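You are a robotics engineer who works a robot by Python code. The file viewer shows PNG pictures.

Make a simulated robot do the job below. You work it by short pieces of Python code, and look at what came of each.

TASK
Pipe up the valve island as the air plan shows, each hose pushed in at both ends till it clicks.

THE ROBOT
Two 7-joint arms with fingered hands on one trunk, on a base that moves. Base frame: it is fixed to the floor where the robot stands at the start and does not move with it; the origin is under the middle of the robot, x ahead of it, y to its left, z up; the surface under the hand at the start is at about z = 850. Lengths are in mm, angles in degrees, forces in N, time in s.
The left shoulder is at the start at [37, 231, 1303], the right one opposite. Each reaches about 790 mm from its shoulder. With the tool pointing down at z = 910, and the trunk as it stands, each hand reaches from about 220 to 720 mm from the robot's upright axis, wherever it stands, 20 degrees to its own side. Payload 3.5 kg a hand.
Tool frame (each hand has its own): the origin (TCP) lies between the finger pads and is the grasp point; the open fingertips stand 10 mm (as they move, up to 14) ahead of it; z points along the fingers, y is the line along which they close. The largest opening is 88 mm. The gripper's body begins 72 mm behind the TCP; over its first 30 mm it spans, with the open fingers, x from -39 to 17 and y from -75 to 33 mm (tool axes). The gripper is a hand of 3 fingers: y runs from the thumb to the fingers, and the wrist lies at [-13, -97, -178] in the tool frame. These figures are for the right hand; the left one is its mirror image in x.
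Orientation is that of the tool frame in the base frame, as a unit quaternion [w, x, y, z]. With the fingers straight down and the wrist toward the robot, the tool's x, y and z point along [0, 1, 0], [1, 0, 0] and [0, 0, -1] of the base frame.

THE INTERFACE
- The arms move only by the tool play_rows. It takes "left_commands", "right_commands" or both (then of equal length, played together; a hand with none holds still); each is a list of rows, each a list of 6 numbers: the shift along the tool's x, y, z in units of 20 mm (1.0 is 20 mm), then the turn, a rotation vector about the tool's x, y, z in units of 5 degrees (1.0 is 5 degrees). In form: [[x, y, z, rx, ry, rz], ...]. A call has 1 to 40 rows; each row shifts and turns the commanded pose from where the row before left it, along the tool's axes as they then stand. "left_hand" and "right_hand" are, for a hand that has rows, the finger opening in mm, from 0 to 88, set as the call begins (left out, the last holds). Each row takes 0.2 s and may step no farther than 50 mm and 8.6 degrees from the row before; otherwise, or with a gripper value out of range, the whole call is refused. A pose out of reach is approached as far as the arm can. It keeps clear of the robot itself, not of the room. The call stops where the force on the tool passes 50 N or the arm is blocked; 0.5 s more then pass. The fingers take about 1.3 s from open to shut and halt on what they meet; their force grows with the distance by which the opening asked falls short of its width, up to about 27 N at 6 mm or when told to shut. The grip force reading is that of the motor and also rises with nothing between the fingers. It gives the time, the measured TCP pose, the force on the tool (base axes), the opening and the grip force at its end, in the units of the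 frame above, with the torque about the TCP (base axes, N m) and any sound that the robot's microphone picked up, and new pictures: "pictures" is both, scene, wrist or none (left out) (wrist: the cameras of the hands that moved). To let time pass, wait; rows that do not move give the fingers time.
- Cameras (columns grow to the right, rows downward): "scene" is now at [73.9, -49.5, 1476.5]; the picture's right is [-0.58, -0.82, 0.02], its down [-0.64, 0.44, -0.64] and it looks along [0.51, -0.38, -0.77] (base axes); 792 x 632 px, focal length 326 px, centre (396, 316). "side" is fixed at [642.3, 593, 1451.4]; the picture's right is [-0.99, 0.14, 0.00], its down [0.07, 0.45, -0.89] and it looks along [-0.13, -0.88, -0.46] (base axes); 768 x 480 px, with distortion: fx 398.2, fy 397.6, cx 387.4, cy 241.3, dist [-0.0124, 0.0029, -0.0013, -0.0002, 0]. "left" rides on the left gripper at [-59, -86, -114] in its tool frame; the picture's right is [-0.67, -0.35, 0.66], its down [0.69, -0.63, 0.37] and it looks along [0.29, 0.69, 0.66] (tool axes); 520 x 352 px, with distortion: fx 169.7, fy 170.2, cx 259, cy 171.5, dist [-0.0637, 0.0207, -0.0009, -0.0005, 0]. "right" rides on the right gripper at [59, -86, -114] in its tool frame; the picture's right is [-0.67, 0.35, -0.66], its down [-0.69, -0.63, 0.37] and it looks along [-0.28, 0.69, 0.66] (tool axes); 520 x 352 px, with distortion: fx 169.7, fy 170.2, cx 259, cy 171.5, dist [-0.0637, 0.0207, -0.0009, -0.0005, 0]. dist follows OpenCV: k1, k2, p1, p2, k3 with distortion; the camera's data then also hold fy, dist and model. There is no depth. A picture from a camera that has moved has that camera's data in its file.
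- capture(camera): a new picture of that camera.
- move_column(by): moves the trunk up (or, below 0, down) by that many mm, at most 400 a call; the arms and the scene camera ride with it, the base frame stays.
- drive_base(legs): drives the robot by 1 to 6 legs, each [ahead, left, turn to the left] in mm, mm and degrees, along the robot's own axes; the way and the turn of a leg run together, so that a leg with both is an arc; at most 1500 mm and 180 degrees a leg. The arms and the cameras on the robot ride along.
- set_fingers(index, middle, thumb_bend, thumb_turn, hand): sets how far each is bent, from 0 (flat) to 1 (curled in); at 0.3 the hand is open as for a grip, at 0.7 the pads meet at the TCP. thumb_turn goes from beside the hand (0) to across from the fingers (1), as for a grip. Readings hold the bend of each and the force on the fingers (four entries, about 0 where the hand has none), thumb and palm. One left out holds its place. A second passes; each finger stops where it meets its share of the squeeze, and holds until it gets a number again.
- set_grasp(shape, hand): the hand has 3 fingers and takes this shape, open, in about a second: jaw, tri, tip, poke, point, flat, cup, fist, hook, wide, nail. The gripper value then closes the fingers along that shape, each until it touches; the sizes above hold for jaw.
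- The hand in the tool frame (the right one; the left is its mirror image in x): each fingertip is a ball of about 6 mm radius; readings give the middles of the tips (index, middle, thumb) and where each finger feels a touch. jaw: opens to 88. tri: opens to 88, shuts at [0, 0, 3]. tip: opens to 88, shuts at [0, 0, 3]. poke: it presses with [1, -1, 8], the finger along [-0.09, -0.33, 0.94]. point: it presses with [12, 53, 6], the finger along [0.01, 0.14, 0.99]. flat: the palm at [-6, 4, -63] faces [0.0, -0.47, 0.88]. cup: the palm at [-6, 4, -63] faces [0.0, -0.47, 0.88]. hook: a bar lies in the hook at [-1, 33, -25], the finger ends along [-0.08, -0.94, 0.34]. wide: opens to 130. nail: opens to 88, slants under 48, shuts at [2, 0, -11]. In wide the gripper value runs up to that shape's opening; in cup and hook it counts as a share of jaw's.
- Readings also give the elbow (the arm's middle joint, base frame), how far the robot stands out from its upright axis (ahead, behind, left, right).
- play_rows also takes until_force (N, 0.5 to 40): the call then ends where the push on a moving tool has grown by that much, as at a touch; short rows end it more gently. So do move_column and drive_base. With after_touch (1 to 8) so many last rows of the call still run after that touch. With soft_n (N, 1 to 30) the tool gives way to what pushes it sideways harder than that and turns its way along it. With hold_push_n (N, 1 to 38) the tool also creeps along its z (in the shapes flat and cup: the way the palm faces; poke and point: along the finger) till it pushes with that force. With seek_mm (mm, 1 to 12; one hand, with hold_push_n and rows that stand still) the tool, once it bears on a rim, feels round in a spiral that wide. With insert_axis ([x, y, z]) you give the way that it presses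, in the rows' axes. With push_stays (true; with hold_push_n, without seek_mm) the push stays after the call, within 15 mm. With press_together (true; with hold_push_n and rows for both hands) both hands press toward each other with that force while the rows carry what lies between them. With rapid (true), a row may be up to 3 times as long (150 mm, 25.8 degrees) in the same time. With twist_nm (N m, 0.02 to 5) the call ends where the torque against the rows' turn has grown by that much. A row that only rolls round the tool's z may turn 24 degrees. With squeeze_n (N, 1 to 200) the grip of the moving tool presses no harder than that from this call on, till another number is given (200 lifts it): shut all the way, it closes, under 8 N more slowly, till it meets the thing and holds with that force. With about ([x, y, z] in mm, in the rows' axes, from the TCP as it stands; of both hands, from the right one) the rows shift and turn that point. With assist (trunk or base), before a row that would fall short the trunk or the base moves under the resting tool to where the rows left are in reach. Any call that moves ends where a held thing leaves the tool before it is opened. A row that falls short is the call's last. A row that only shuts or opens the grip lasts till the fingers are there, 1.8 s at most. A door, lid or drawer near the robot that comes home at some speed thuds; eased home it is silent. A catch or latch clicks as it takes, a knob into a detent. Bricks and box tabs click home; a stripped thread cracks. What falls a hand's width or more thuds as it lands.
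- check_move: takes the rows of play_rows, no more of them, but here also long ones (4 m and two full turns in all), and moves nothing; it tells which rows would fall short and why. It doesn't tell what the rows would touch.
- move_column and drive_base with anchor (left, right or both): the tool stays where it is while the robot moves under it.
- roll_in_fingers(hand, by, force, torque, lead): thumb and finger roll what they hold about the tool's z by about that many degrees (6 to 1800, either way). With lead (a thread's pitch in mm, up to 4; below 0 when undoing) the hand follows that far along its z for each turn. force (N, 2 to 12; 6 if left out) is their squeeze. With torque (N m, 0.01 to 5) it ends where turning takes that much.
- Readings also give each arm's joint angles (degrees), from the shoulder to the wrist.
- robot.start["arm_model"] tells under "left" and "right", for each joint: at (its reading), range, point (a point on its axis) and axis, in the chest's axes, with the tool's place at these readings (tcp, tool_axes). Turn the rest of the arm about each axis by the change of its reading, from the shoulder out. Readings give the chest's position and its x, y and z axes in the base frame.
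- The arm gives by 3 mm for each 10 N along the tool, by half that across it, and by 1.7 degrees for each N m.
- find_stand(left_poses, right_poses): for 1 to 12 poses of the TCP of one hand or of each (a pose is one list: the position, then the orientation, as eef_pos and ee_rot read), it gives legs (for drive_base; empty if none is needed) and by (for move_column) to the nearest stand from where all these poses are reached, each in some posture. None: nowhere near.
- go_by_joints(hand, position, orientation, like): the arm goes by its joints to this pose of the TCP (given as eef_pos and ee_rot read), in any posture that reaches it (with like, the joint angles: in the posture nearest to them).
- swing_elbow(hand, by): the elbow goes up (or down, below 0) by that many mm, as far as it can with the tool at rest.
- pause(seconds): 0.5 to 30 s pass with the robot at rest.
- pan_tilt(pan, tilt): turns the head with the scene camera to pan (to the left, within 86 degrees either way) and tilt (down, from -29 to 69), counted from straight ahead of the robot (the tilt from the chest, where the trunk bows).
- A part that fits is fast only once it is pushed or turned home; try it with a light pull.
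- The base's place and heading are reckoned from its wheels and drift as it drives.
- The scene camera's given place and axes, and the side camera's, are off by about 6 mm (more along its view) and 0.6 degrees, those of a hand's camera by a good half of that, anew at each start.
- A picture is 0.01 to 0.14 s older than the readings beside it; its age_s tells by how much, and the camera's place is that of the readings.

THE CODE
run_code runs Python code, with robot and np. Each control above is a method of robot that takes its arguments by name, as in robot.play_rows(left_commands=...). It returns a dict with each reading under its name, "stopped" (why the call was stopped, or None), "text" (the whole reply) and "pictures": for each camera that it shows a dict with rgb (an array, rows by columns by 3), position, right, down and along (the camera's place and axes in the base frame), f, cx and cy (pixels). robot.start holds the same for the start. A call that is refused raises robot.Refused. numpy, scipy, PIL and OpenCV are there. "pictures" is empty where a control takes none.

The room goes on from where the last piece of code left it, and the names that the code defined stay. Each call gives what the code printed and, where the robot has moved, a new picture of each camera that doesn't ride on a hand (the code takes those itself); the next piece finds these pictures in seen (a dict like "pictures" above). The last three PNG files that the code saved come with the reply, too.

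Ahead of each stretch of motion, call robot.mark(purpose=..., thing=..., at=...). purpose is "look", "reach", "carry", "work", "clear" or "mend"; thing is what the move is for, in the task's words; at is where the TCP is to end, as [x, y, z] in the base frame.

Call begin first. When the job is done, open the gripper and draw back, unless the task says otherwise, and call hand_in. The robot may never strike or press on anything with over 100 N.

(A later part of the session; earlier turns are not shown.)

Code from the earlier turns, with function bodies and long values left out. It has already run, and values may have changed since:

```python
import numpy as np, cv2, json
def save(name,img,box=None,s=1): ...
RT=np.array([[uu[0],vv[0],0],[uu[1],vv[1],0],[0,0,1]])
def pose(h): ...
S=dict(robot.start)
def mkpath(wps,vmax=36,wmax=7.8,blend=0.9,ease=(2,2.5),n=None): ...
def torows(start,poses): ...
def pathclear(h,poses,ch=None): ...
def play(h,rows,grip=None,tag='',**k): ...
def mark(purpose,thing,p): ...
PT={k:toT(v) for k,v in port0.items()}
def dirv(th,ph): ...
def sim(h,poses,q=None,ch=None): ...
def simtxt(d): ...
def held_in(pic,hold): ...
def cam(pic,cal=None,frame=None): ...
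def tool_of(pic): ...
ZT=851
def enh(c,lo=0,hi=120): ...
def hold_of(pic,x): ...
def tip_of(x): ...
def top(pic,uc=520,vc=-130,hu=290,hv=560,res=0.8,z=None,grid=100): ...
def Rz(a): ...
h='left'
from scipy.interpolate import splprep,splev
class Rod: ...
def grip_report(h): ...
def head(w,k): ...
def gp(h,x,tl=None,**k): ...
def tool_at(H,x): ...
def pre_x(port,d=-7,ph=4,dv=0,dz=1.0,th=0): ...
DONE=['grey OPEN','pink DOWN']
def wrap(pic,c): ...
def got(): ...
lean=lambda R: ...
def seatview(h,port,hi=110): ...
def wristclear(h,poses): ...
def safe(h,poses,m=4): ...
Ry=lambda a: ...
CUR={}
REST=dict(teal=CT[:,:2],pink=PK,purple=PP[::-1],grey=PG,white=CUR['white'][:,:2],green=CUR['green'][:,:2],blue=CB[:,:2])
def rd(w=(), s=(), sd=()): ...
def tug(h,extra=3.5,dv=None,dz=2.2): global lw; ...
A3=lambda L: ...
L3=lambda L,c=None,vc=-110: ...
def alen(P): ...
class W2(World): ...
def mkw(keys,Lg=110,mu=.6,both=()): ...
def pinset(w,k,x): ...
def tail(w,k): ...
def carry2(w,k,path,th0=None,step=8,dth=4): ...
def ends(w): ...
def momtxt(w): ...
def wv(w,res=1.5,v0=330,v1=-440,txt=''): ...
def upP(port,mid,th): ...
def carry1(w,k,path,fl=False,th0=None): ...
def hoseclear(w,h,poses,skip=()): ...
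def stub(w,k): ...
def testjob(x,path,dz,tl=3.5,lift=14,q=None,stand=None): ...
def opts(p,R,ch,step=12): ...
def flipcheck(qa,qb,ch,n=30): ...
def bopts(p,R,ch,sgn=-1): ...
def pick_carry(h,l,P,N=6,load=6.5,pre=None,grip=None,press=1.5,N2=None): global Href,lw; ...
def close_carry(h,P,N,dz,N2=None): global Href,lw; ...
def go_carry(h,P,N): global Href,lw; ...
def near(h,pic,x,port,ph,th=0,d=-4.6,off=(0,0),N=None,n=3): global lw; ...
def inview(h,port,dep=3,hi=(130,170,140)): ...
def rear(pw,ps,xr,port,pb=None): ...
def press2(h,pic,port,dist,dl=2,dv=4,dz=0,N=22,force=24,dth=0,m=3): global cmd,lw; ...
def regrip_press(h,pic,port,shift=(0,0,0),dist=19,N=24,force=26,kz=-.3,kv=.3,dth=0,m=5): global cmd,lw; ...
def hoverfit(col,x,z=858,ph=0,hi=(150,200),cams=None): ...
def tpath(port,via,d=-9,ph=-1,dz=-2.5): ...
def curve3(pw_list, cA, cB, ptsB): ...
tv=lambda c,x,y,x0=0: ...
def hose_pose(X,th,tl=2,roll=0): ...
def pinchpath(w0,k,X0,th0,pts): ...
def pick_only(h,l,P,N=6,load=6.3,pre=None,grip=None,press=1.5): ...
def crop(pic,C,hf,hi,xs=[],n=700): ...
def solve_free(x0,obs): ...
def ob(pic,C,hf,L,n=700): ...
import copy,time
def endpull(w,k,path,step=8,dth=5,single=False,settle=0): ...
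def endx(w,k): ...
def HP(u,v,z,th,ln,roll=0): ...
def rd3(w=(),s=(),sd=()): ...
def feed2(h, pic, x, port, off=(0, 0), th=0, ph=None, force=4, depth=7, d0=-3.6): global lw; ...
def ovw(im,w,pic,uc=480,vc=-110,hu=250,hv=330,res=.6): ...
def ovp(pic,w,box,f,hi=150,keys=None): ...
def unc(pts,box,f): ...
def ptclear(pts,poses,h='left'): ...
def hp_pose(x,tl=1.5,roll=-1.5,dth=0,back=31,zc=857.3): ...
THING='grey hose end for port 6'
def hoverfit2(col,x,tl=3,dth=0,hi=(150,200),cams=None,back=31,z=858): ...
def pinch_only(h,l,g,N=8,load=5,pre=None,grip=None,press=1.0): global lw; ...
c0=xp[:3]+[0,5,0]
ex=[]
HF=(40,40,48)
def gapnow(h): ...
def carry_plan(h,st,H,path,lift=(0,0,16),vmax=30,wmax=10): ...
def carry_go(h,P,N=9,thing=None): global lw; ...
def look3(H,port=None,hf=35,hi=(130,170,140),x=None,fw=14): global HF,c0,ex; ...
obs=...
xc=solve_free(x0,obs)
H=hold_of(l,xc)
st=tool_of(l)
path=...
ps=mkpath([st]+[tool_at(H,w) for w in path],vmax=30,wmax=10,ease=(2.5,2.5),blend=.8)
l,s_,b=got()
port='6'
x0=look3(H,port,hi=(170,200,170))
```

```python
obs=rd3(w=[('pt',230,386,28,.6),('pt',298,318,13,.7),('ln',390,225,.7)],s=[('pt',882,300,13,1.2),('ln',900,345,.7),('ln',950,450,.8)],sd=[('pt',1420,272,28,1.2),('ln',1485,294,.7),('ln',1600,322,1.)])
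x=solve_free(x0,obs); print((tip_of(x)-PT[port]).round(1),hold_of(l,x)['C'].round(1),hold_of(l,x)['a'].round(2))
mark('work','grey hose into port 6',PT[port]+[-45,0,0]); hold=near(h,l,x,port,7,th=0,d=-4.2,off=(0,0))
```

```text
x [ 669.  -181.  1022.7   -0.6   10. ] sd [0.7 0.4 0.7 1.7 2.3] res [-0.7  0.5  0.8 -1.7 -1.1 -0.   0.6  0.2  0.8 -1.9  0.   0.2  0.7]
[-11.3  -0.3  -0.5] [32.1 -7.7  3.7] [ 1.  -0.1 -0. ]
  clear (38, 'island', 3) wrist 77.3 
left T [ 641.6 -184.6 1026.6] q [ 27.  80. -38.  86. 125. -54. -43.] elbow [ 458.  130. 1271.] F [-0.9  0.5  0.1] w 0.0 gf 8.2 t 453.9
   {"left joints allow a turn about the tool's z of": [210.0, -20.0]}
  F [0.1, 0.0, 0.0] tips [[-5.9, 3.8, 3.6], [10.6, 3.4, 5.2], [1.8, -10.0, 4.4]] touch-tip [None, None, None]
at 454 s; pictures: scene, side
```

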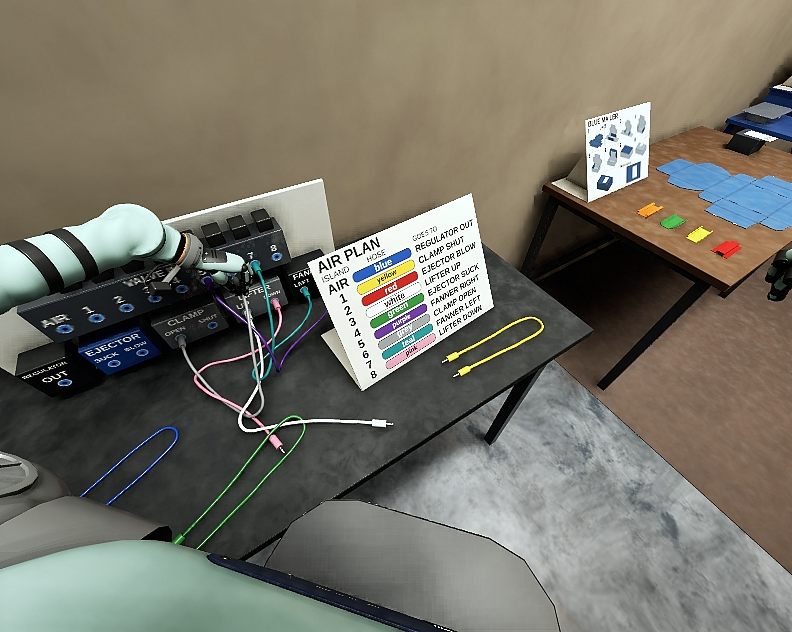

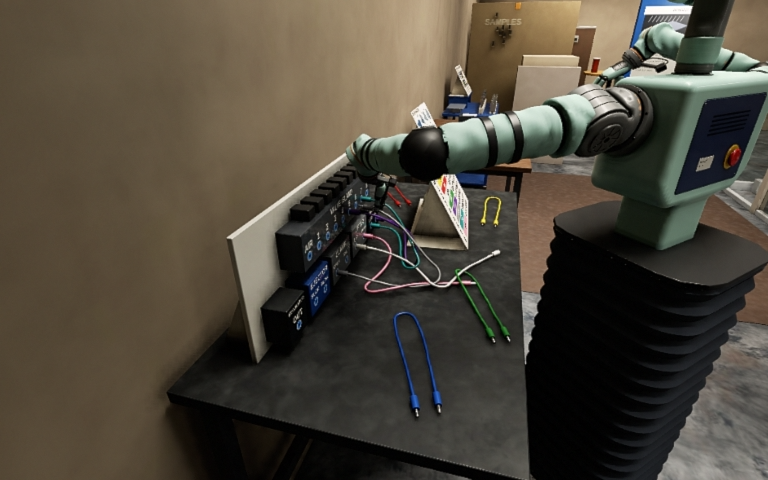

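```python
l,s_,b=got(); x0=look3(hold,port,hf=26,hi=(190,200,170)); print(lean(pose(h)[1]))
```

```text
nominal [ 675.7 -181.1 1025.1   -0.1    7.1] tip [-4.4 -0.2  0.5]
6.939761808152633
at 454 s; pictures: a.png
```

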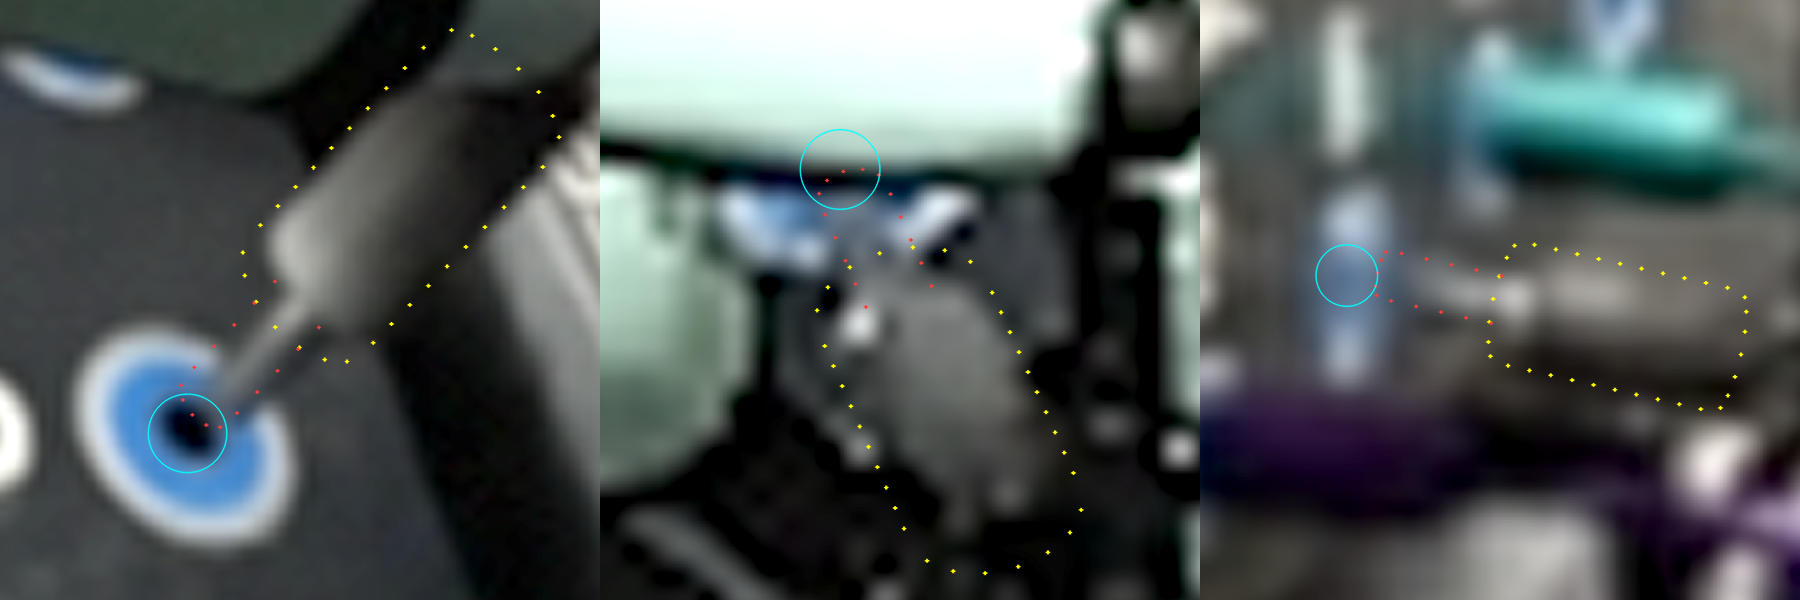

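```python
obs=rd3(w=[('pt',224,402,28,.7),('pt',305,302,13,.7),('ln',265,350,.5),('ln',420,175,.7)],s=[('ln',862,230,.8),('ln',930,370,.7),('ln',980,480,.9)],sd=[('ln',1440,284,.6),('pt',1535,303,13,1.),('ln',1680,330,1.)])
x=solve_free(x0,obs); print((tip_of(x)-PT[port]).round(1)); x=.7*x+.3*x0
hold,d=feed2(h,l,x,port,ph=6,force=4,depth=7)
```

```text
x [ 674.4 -180.8 1025.9    1.4    5.1] sd [0.6 0.4 0.7 1.5 2. ] res [-0.9 -0.1  1.1 -1.7 -0.5 -0.8  0.6  0.7  0.2  0.8 -2.  -0.1  0.2]
[-5.6  0.8  0.4]
  clear (21, 'sol', 2) wrist 69.0 
left T [ 652.5 -183.3 1030.7] q [ 32.  77. -38.  76. 134. -65. -44.] elbow [ 468.  111. 1261.] F [-3.3 -0.4 -0.5] w 0.0 gf 7.8 t 455.8
   {'left_touch': [None, [15.4, 1.2, 4.0], None], "left joints allow a turn about the tool's z of": [200.0, -30.0]}
  tip at [ 5.4  0.7 -1.4] None F [-3.3 -0.4 -0.5] rows [-3.6, -2.4, -1.2, -0.0, 1.7, 3.5, 5.2, 7.0]
  F [0.0, 0.2, 0.1] tips [[-5.7, 3.8, 3.8], [10.6, 3.4, 5.2], [1.8, -10.0, 4.4]] touch-tip [None, [4.8, -2.2, -1.2], None]
at 456 s; pictures: scene, side
```

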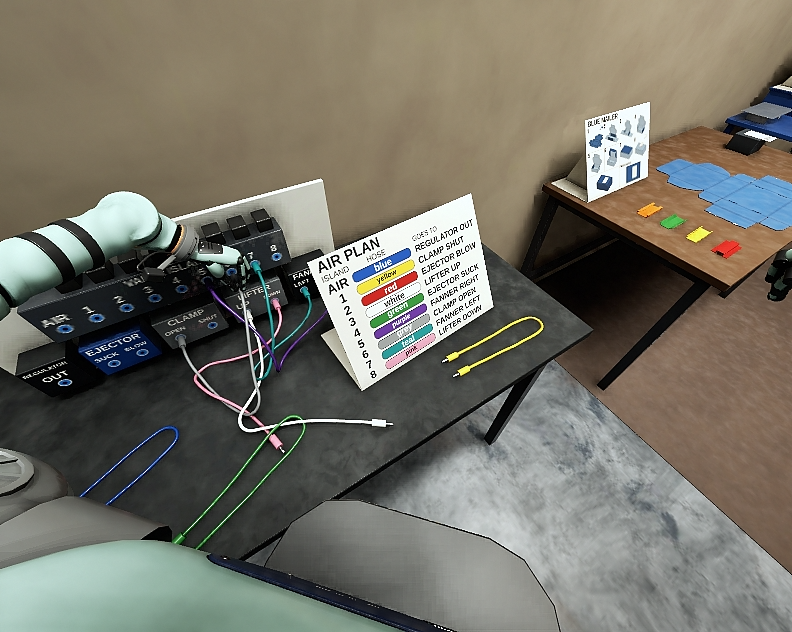

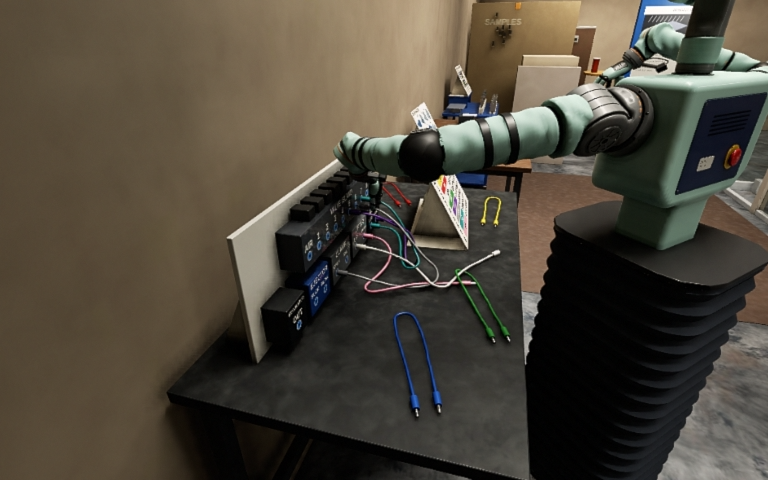

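```python
l,s_,b=got(); x0=look3(hold,port,hf=30,hi=(190,200,170)); print(lean(pose(h)[1]))
```

```text
nominal [ 685.3 -180.3 1026.7    0.1   -0.1] tip [ 5.4  0.7 -1.4]
0.9723695701225238
at 456 s; pictures: a.png
```

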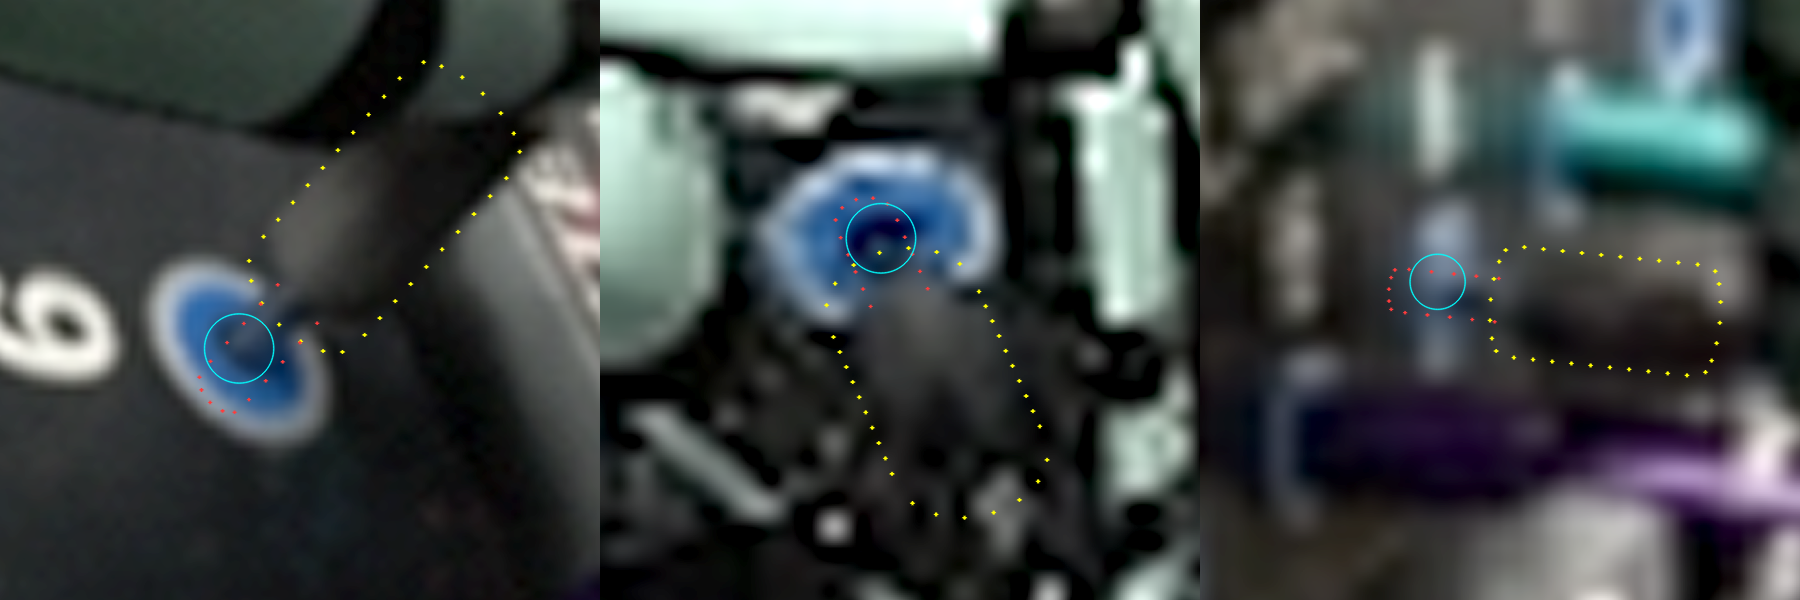

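```python
hd=press2(h,l,port,21,dl=4,dv=1.8,dz=0,N=27,force=21,dth=0,m=2)
```

```text
lean + 4.0 wrist 67.5 (10, 'island', 3)
left T [ 665.5 -182.  1031.1] q [ 32.  76. -38.  74. 131. -64. -46.] elbow [ 469.  103. 1257.] F [-17.6  -2.    0.3] w 0.0 gf 27.3 t 457.7
   {'left_touch': [None, [12.5, 1.3, 4.9], None], "left joints allow a turn about the tool's z of": [70.0, -30.0], 'heard': 'snap'}
  F [0.0, 8.0, 0.0] tips [[-5.7, 3.8, 3.8], [9.9, 3.6, 3.8], [0.5, -8.2, 3.7]] touch-tip [None, [2.6, -2.3, 1.1], None]
heard snap F [-17.6  -2.    0.3] M [-15. 157. -70.] moved [12.1  2.5  1.9]
at 458 s; pictures: scene, side
```

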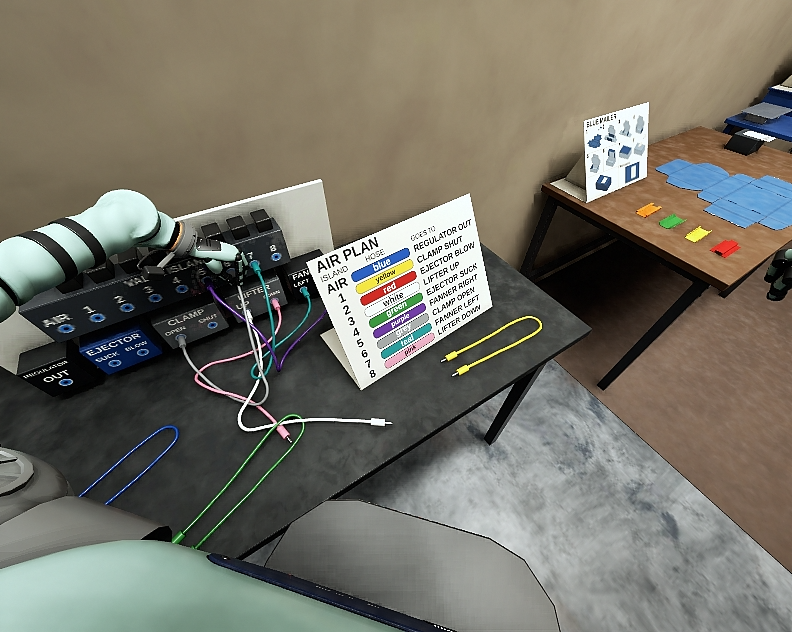

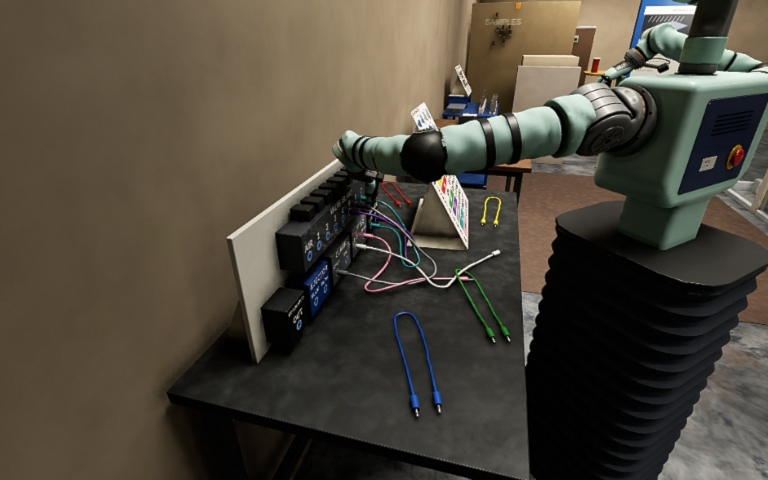

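```python
def tug2(h,pull=5.5,dv=-2.5,dz=.8):
    F0=np.array(S[h+'_ft_force'])@RT; return tug(h,extra=max(0,-F0[0])*.17+pull*.9,dv=dv,dz=dz)
F=tug2(h); seatview(h,port,200)
```

```text
left T [ 660.1 -185.2 1030.2] q [ 30.  78. -38.  79. 129. -60. -44.] elbow [ 465.  116. 1262.] F [7.8 0.3 1.6] w 0.0 gf 26.8 t 458.6
   {'left_mean force': [5.98, -1.83, 2.14], 'right_mean force': [0.06, 0.17, -0.12], "left joints allow a turn about the tool's z of": [200.0, -30.0]}
  pull [6.2 0.7 2.1] None
at 459 s; pictures: scene, side, b.png
```

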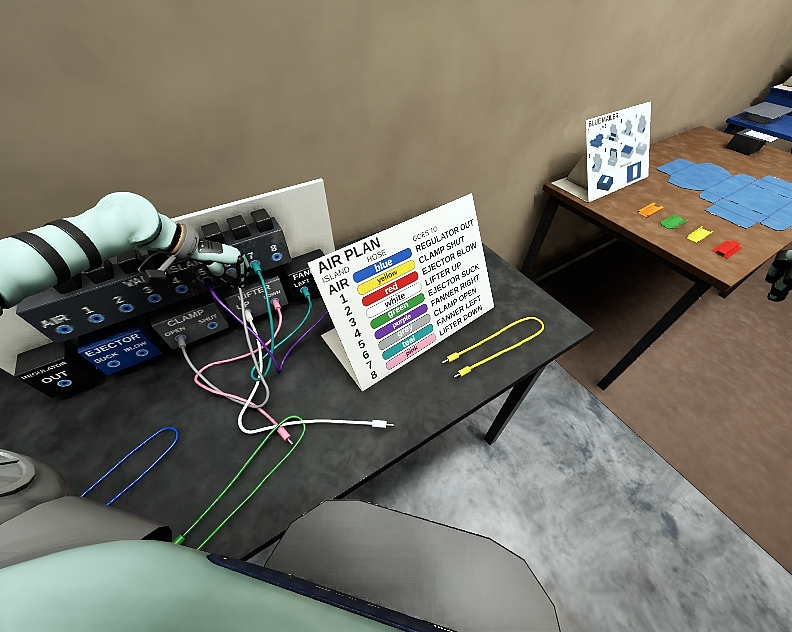

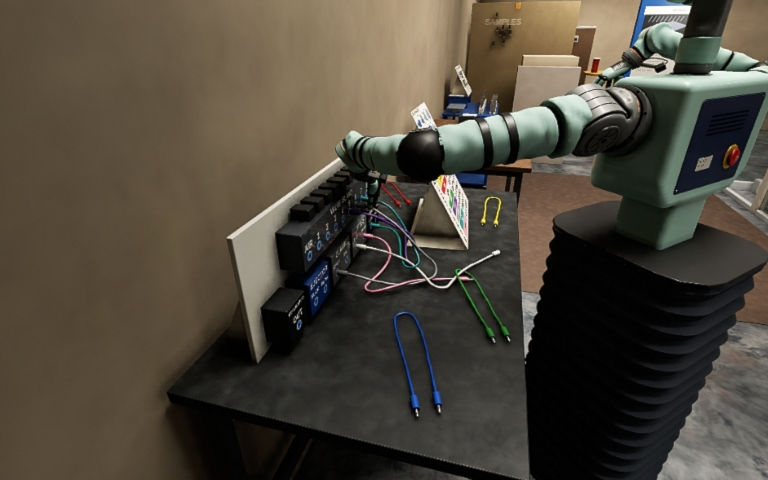

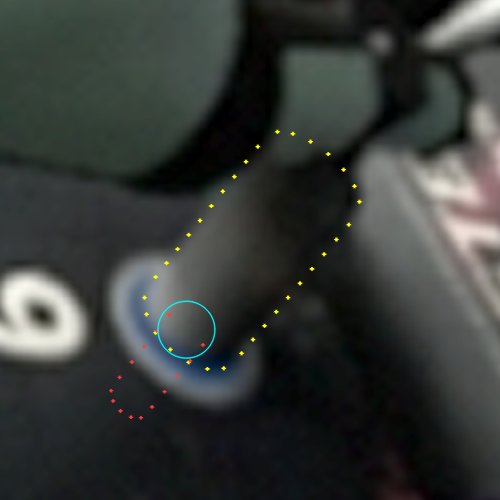

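```python
DONE.append('grey 6'); l,s_,b=got()
save('a.png',np.hstack([top(s_,480,-110,250,250,.56),top(b,480,-110,250,250,.56)]))
save('b.png',cv2.resize(enh(cam(l),0,170)['rgb'],None,fx=3,fy=3,interpolation=cv2.INTER_CUBIC))
save('c.png',np.hstack([cv2.resize(enh(cam(s_),0,230)['rgb'][300:480,160:340],None,fx=4.8,fy=4.8,interpolation=cv2.INTER_CUBIC),cv2.resize(enh(cam(b),0,200)['rgb'][180:324,345:505],None,fx=6,fy=6,interpolation=cv2.INTER_CUBIC)[:,:930]]))
```

```text
at 459 s; pictures: a.png, b.png, c.png
```

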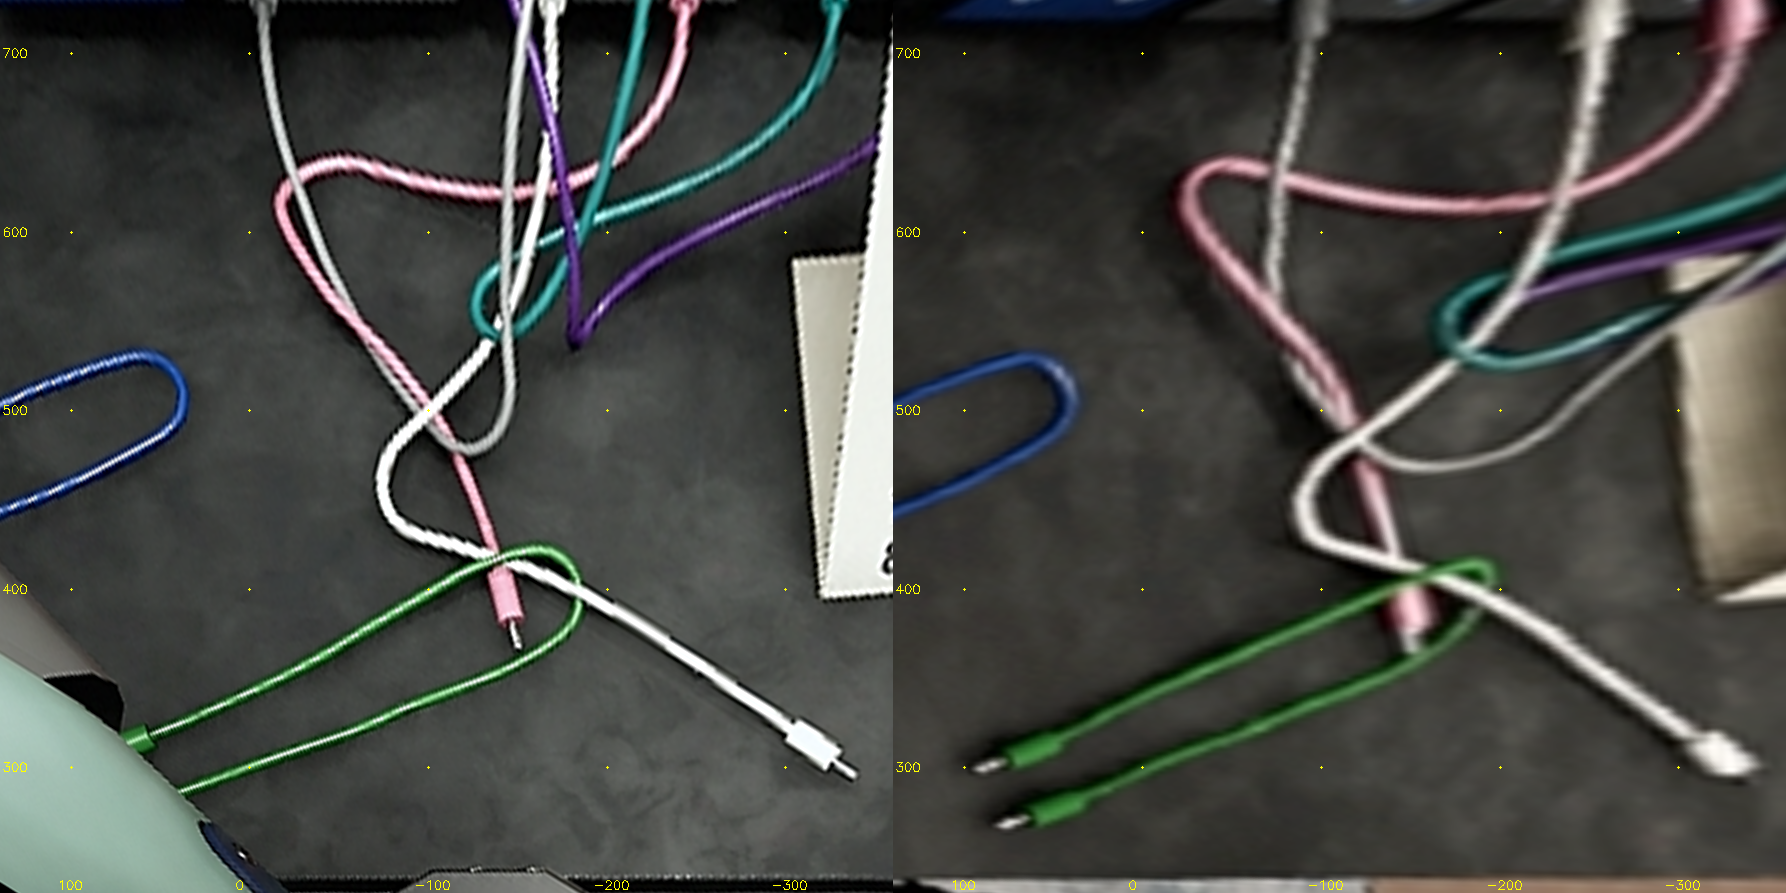

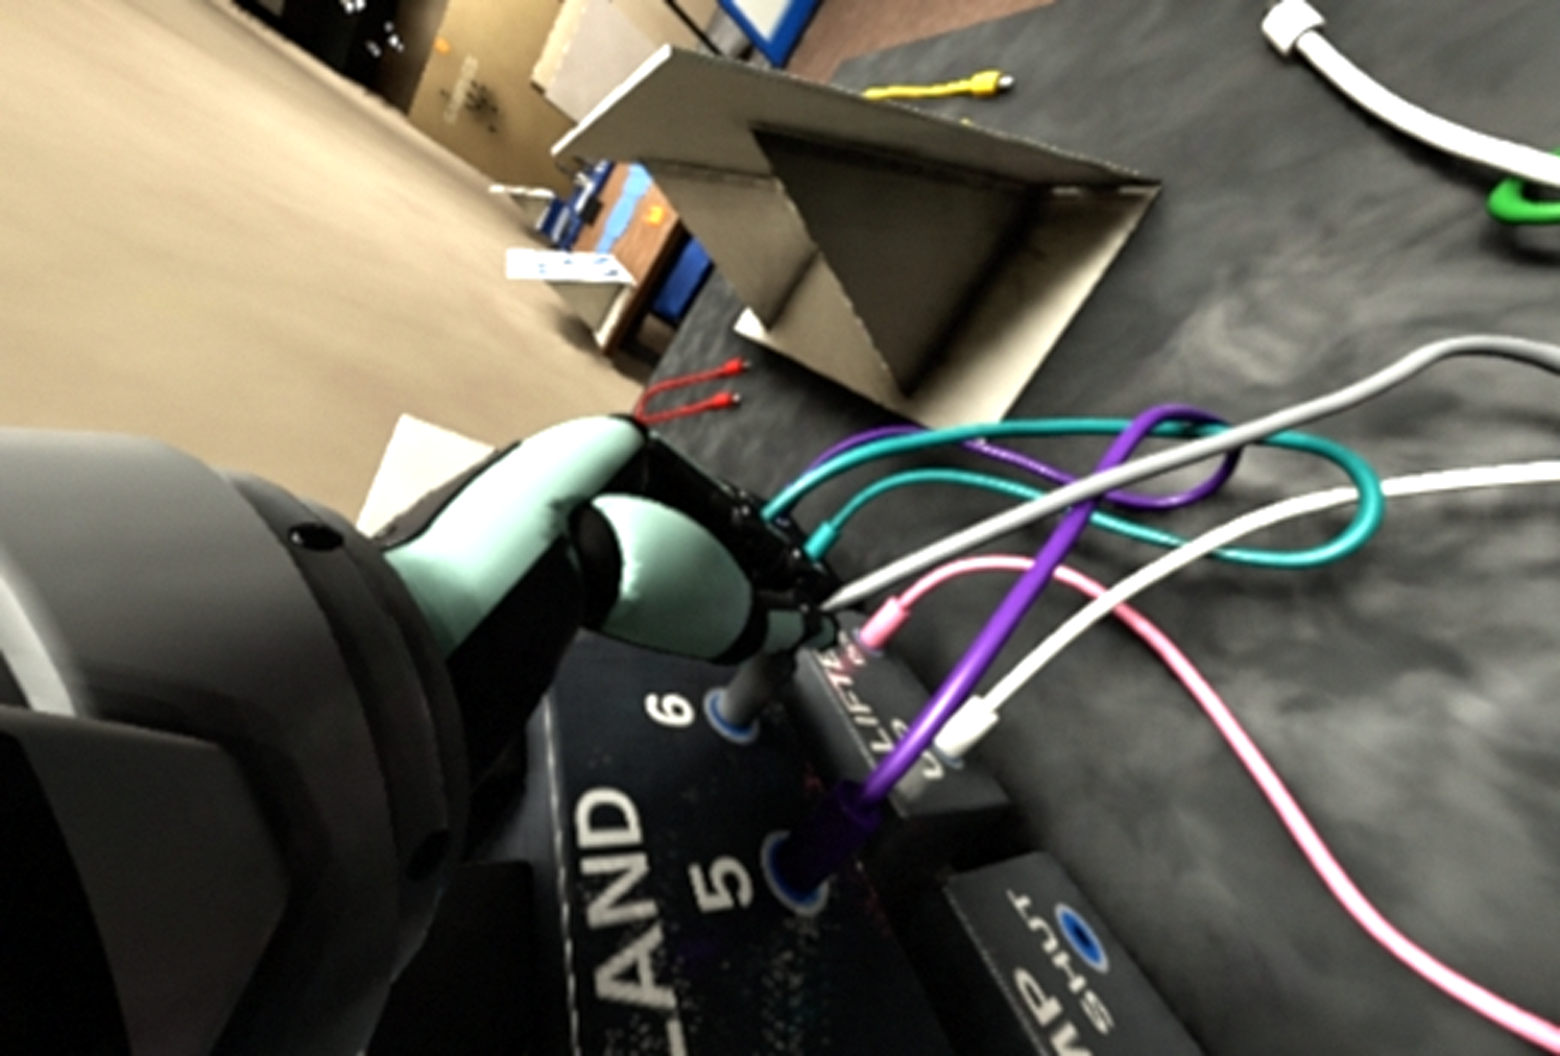

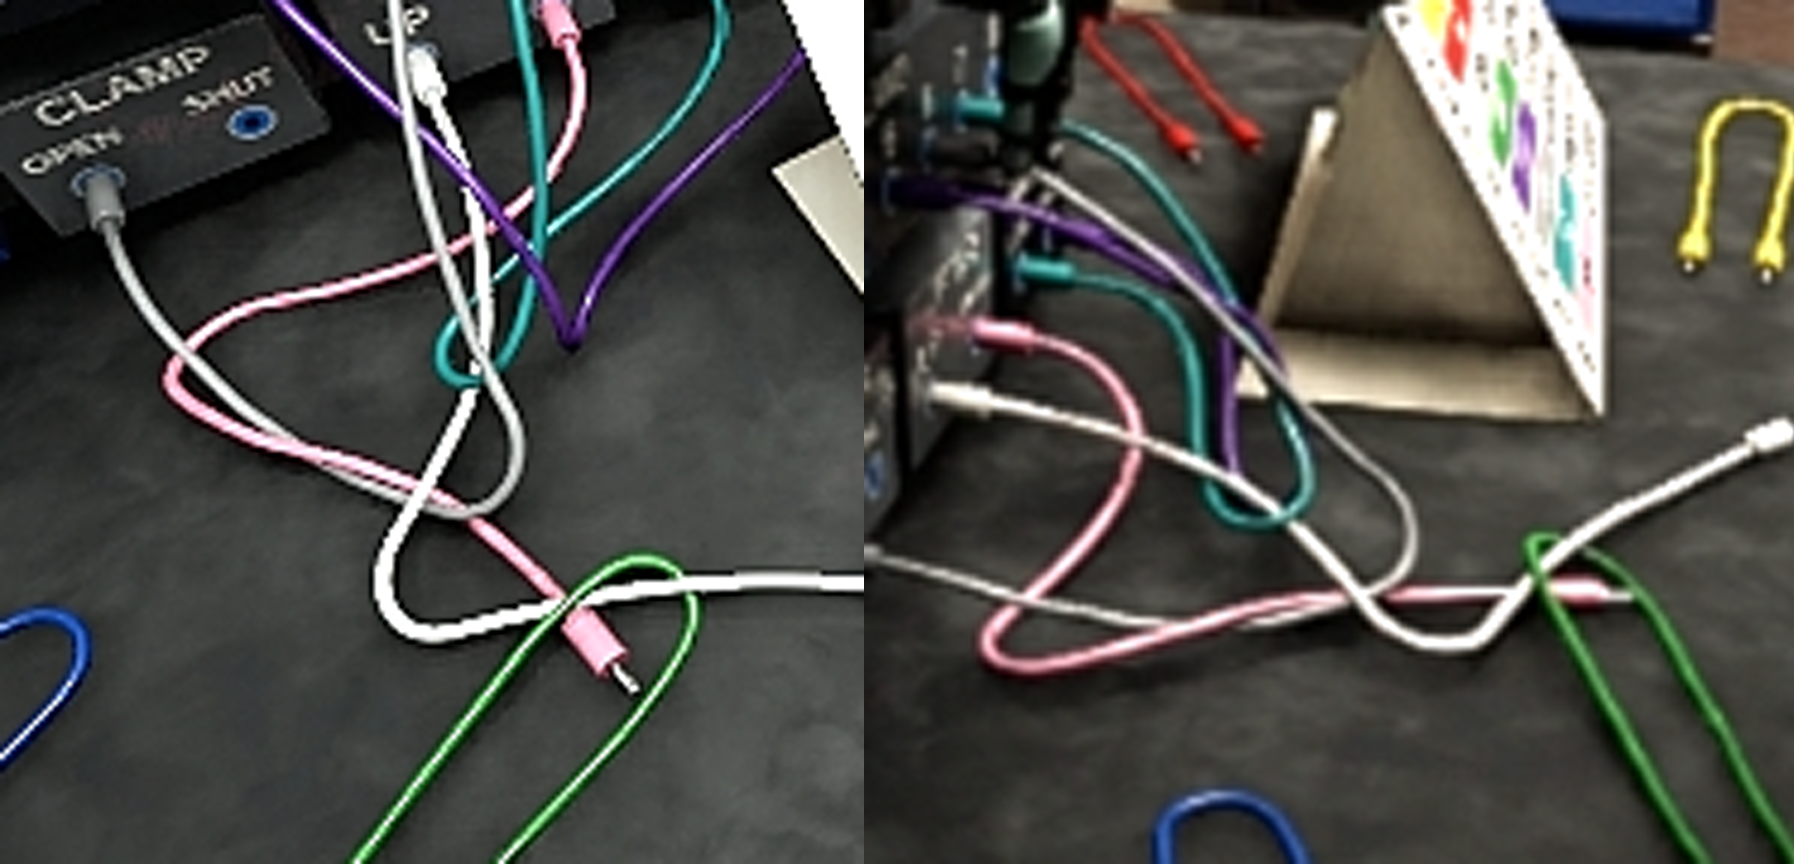

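```python
def tri_top(A,B,uc,vc,hu,hv,res,dx,zmax=1060,picA=None,picB=None):
    cA=cam(picA or s_)['position']; cB=cam(picB or b)['position']; z0=ZT+5
    f=lambda P,d:np.c_[uc+hu-res*np.array(P,float)[:,1],vc+hv-res*(np.array(P,float)[:,0]-d),np.full(len(P),z0)]
    PA=f(A,0); PB=f(B,dx); tck,_=splprep(PB[:,:2].T,s=0,k=min(3,len(PB)-1)); tt=np.linspace(0,1,500); PB=np.array(splev(tt,tck)).T; zs=np.arange(853,zmax,1.)
    cost=[];TT=[];XS=[]
    for p in PA:
        X=cA+(p-cA)*((zs-cA[2])/(z0-cA[2]))[:,None]; Y=cB+(X-cB)*((z0-cB[2])/(X[:,2]-cB[2]))[:,None]; D=np.linalg.norm(Y[:,None,:2]-PB[None],axis=2); cost.append(np.minimum(D.min(1),12)**2); TT.append(tt[D.argmin(1)]); XS.append(X)
    acc=cost[0]; bp=[]
    for i in range(1,len(PA)):
        ds=np.linalg.norm(PA[i]-PA[i-1]); T_=acc[:,None]+((zs[:,None]-zs[None])**2)/ds*.25+1e3*np.maximum(0,TT[i-1][:,None]-TT[i][None]-.01); bp.append(T_.argmin(0)); acc=T_.min(0)+cost[i]
    j=acc.argmin(); out=[XS[-1][j]]
    for i in range(len(PA)-2,-1,-1): j=bp[i][j]; out.append(XS[i][j])
    return np.array(out[::-1])
a_=(480,-110,250,250,.56,893)
G=tri_top([(262,0),(270,90),(295,190),(340,290),(385,365),(425,420),(465,450),(500,432),(511,370),(506,280)],[(1312,0),(1297,90),(1280,200),(1276,280),(1298,370),(1350,430),(1400,462),(1460,465),(1530,438),(1600,372),(1680,305),(1786,238)],*a_)
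Pk=tri_top([(685,0),(675,70),(640,135),(580,180),(500,192),(420,180),(345,163),(295,180),(280,212),(305,270),(360,335),(420,400),(462,465),(485,525),(499,570),(510,618)],[(1735,0),(1718,85),(1665,145),(1590,185),(1490,205),(1380,195),(1290,178),(1225,165),(1188,190),(1200,235),(1270,305),(1330,380),(1362,450),(1388,525),(1405,585),(1413,632)],*a_)
Wh=tri_top([(553,0),(548,140),(530,240),(495,335),(440,400),(395,450),(383,495),(410,532),(480,553),(570,590),(680,660),(790,730),(835,760)],[(1603,0),(1585,130),(1550,230),(1500,315),(1430,380),(1350,440),(1305,490),(1310,535),(1380,562),(1470,595),(1590,665),(1700,735),(1740,765)],*a_)
Gr=tri_top([(130,745),(160,732),(280,680),(400,610),(490,562),(540,550),(575,575),(575,620),(520,660),(400,715),(280,760),(180,792)],[(1005,757),(1060,742),(1160,688),(1290,630),(1410,580),(1470,565),(1493,575),(1470,618),(1410,658),(1290,712),(1160,765),(1085,800),(1035,812)],*a_)
for nm,X in (('grey',G),('pink',Pk),('white',Wh),('green',Gr)): print(nm,round(alen(X)),round(alen(CUR[nm])),X.round().astype(int).tolist())
print(np.round(CUR['green']).tolist()); print(np.round(CUR['teal']).tolist(),alen(CUR['teal'])); print({k:round(alen(np.array(v,float))) for k,v in REST.items()})
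```

```text
grey 345 533 [[683, -21, 903], [641, -23, 897], [599, -33, 885], [556, -54, 871], [521, -77, 863], [488, -100, 866], [464, -123, 878], [468, -143, 888], [489, -150, 905], [519, -150, 927]]
pink 561 502 [[682, -240, 904], [650, -236, 899], [623, -217, 891], [609, -185, 880], [610, -141, 871], [613, -98, 875], [631, -55, 865], [627, -26, 858], [606, -19, 862], [568, -34, 870], [529, -65, 874], [499, -97, 866], [467, -119, 861], [434, -132, 860], [409, -140, 859], [382, -146, 859]]
white 565 541 [[682, -172, 904], [615, -169, 897], [567, -159, 891], [525, -140, 880], [494, -109, 874], [471, -83, 868], [448, -76, 865], [431, -90, 858], [418, -129, 861], [401, -179, 854], [358, -240, 861], [319, -302, 861], [303, -327, 859]]
green 541 544 [[311, 65, 862], [318, 48, 862], [349, -17, 857], [384, -86, 866], [408, -136, 870], [415, -163, 870], [403, -182, 865], [383, -182, 856], [361, -151, 854], [330, -84, 854], [304, -17, 856], [284, 37, 863]]
[[318.0, 52.0, 858.0], [335.0, 10.0, 857.0], [362.0, -45.0, 863.0], [390.0, -105.0, 861.0], [410.0, -148.0, 861.0], [414.0, -170.0, 856.0], [395.0, -187.0, 854.0], [370.0, -178.0, 854.0], [350.0, -140.0, 854.0], [328.0, -80.0, 854.0], [305.0, -10.0, 854.0], [288.0, 35.0, 856.0], [281.0, 50.0, 858.0]]
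[[681.0, -319.0, 903.0], [650.0, -313.0, 898.0], [618.0, -278.0, 890.0], [600.0, -228.0, 880.0], [588.0, -178.0, 870.0], [572.0, -138.0, 862.0], [553.0, -130.0, 862.0], [536.0, -142.0, 868.0], [538.0, -162.0, 880.0], [556.0, -180.0, 900.0], [580.0, -194.0, 924.0], [606.0, -208.0, 965.0], [638.0, -222.0, 1008.0], [681.0, -231.0, 1028.0]] 524.9672680331407
{'teal': 542, 'pink': 540, 'purple': 521, 'grey': 535, 'white': 530, 'green': 536, 'blue': 524, 'yellow': 520}
at 459 s; pictures: none, as the robot has not moved
```

```python
CUR['grey']=np.vstack([[681,-21,903],G[1:],[(560,-160,965),(610,-172,1003),(650,-180,1024),(681,-181,1028)]]); CUR['pink']=np.vstack([[681,-241,903],Pk[1:-1]]); CUR['white']=np.vstack([[681,-171,903],Wh[1:-1]])
CUR['white'][9,2]=862; CUR['white'][8,2]=866; CUR['green']=np.vstack([Gr[1:-1],[(288,35,856),(281,50,858)]]); CUR['green'][0]=(318,52,858); CUR['green'][5,2]=858; CUR['green'][3,2]=873
CUR['purple']=np.array([(681,-372.6,903),(650,-360,896),(620,-310,882),(595,-255,868),(565,-208,858),(538,-182,863),(525,-176,887),(526,-177,918),(532,-184,946),(543,-176,968),(565,-162,991),(591,-149,1006),(618,-137,1018),(645,-131,1025),(681,-131,1028)],float)
CUR['teal']=np.array([(681,-319,903),(650,-313,900),(615,-278,895),(595,-228,889),(578,-178,882),(556,-138,879),(542,-130,878),(525,-135,880),(518,-148,885),(521,-165,895),(538,-189,913),(562,-205,945),(589,-222,979),(615,-232,1003),(646,-234,1021),(681,-231,1028)],float)
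def dens(P_,n=200):
    s=np.r_[0,np.cumsum(np.linalg.norm(np.diff(P_,axis=0),axis=1))]; t=np.linspace(0,s[-1],n); return np.stack([np.interp(t,s,P_[:,i]) for i in range(3)],1)
KEYS=['teal','pink','purple','grey','white','green']; ims=[]; WW={}
for Lg in (110,150,190):
    w=mkw(KEYS,Lg=Lg,both=('teal','purple','grey')); w.muh=.7
    for i in range(15): w.step()
    WW[Lg]=w; print(Lg,{k:int(np.linalg.norm(w.rods[k].X[2:-3,None]-dens(CUR[k])[None],axis=2).min(1).mean()) for k in KEYS},ends(w)); ims.append(wv(w,1.3,150,-440,str(Lg)))
save('a.png',np.hstack(ims))
```

```text
110 {'teal': 13, 'pink': 10, 'purple': 20, 'grey': 16, 'white': 8, 'green': 4} {'pink': [395, -143, 858, -164], 'white': [315, -314, 858, -128], 'green': [276, 58, 858, 114]}
150 {'teal': 7, 'pink': 7, 'purple': 24, 'grey': 12, 'white': 9, 'green': 4} {'pink': [395, -146, 858, -162], 'white': [332, -322, 859, -123], 'green': [278, 56, 858, 114]}
190 {'teal': 7, 'pink': 12, 'purple': 31, 'grey': 10, 'white': 15, 'green': 7} {'pink': [397, -159, 858, -155], 'white': [391, -347, 859, -104], 'green': [283, 48, 858, 114]}
at 459 s; pictures: a.png
```

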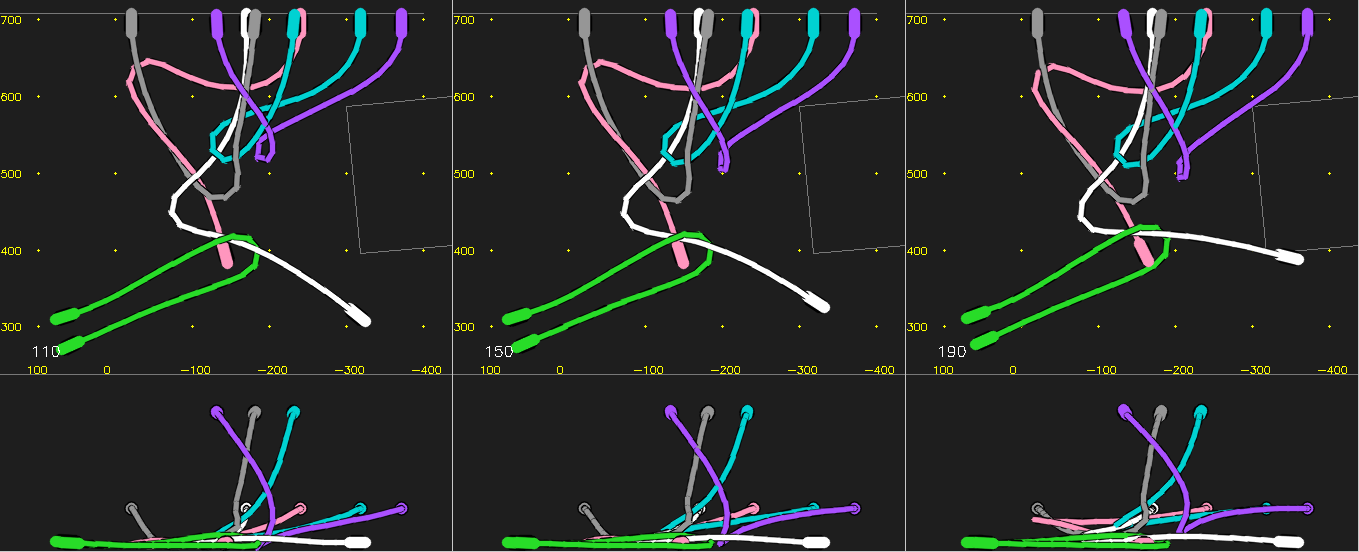

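```python
W0=mkw(KEYS,Lg=140,mu=.7,both=('teal','purple','grey')); W0.muh=.7
for i in range(10): W0.step()
print(ends(W0),head(W0,'green').round())
def both_ends(w,k): return head(w,k).round().astype(int).tolist()
t0=time.time(); ims=[]; R_={}
pw1=[(330,-270,940,-110),(380,-170,1030,-70),(480,-60,1060,-25),(600,-31,1050,-5),(645,-31,1034,0),(693,-31,1028,0)]
pw2=[(310,-250,940,-150),(320,-100,1020,-220),(430,20,1050,-300),(580,0,1050,-350),(645,-31,1034,-360),(693,-31,1028,-360)]
for nm,pa in (('wCCW',pw1),('wCW',pw2)):
    w=carry2(copy.deepcopy(W0),'white',pa,th0=-128); R_[nm]=w; print(nm,momtxt(w),ends(w),'green inner',both_ends(w,'green')); ims.append(wv(w,1.3,200,-440,nm))
w=carry1(W0,'green',[(380,90,930,70),(520,110,950,20),(640,111,915,0),(693,111,903,0)]); R_['g']=w; print('g',ends(w)); ims.append(wv(w,1.3,200,-440,'green SUCK'))
save('a.png',np.hstack(ims)); print(time.time()-t0)
```

```text
{'pink': [395, -144, 858, -163], 'white': [320, -316, 858, -128], 'green': [277, 58, 858, 114]} [313.  66. 858. 109.]
wCCW M max [10.0, 52.0, 19.0] end [8.0, 23.0, -8.0] {'pink': [403, -159, 865, -153], 'green': [273, 54, 858, 132]} green inner [373, 92, 859, 121]
wCW M max [14.0, 29.0, 17.0] end [8.0, 23.0, -9.0] {'pink': [405, -163, 866, -150], 'green': [273, 52, 858, 131]} green inner [357, 84, 859, 124]
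g {'pink': [429, -11, 858, 116], 'white': [369, -283, 858, -119], 'green': [238, 103, 858, 153]}
29.445159912109375
at 459 s; pictures: a.png
```

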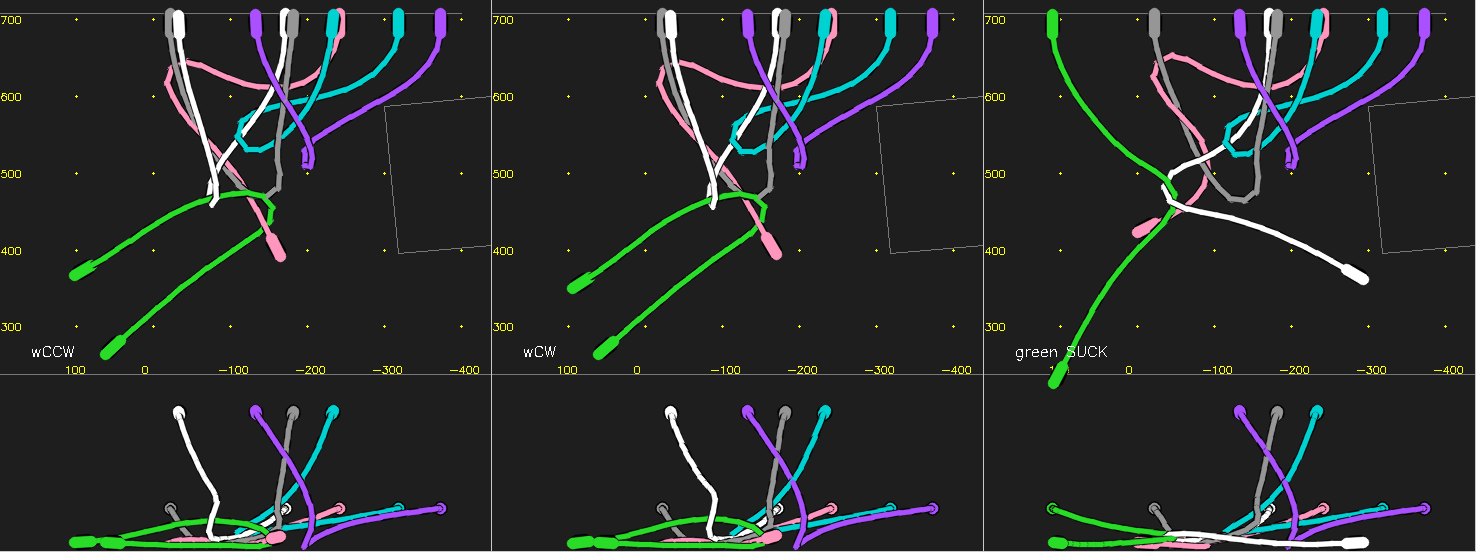

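```python
ims=[]
pp1=[(390,-190,930,-125),(420,-240,1020,-70),(520,-255,1060,-25),(600,-275,1050,-5),(645,-281,1034,0),(693,-281,1028,0)]
pp2=[(380,-180,900,-135),(430,-250,930,-70),(520,-262,985,-20),(600,-278,1030,-5),(645,-281,1034,0),(693,-281,1028,0)]
for nm,pa in (('p1',pp1),('p2',pp2)):
    w=carry2(copy.deepcopy(R_['wCCW']),'pink',pa,th0=-150); R_[nm]=w; print(nm,momtxt(w),ends(w),'green inner',both_ends(w,'green')); ims.append(wv(w,.9,200,-440,nm))
save('a.png',np.hstack(ims))
HH=dict(C=np.array([31.5,-5.7,5.]),a=np.array([1,-.09,0.02])/np.linalg.norm([1,-.09,.02]))
def port_pose(port,roll=0,ln=10,d=14,th=0):
    R=gp(h,np.array([0,0,858,th,0]),ln,roll=roll)[1]; return PT[port]+[d-28,0,0]-R@HH['C'],R
for rl in (0,-20,-35,-50):
    g=port_pose('SHUT',rl,12); print(rl,(g[0]+g[1]@[13,-97,-178]).round(),'now',hoseclear(W0,h,[g]),'after white',hoseclear(R_['wCCW'],h,[g]),'after pink',hoseclear(R_['p1'],h,[g]),pathclear(h,[g])[0],round(wristclear(h,[g])))
```

```text
p1 M max [5.0, 38.0, 18.0] end [4.0, 23.0, 14.0] {'green': [337, 4, 858, 133]} green inner [400, 49, 859, 115]
p2 M max [4.0, 31.0, 24.0] end [4.0, 24.0, 13.0] {'green': [339, 2, 858, 135]} green inner [405, 49, 859, 115]
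0 [ 638.    0. 1078.] now {} after white {'white': -22} after pink {'white': -27} (23, 'island', 0) 22
-20 [ 638.   55. 1036.] now {} after white {'white': -3} after pink {'grey': 23, 'white': 1} (23, 'island', 0) 22
-35 [638.  84. 994.] now {'grey': 14} after white {'grey': 14, 'white': 18} after pink {'grey': 11} (23, 'island', 0) 22
-50 [638. 102. 945.] now {'grey': -2} after white {'grey': -1} after pink {'grey': -4} (23, 'low', 0) 39
at 459 s; pictures: a.png
```

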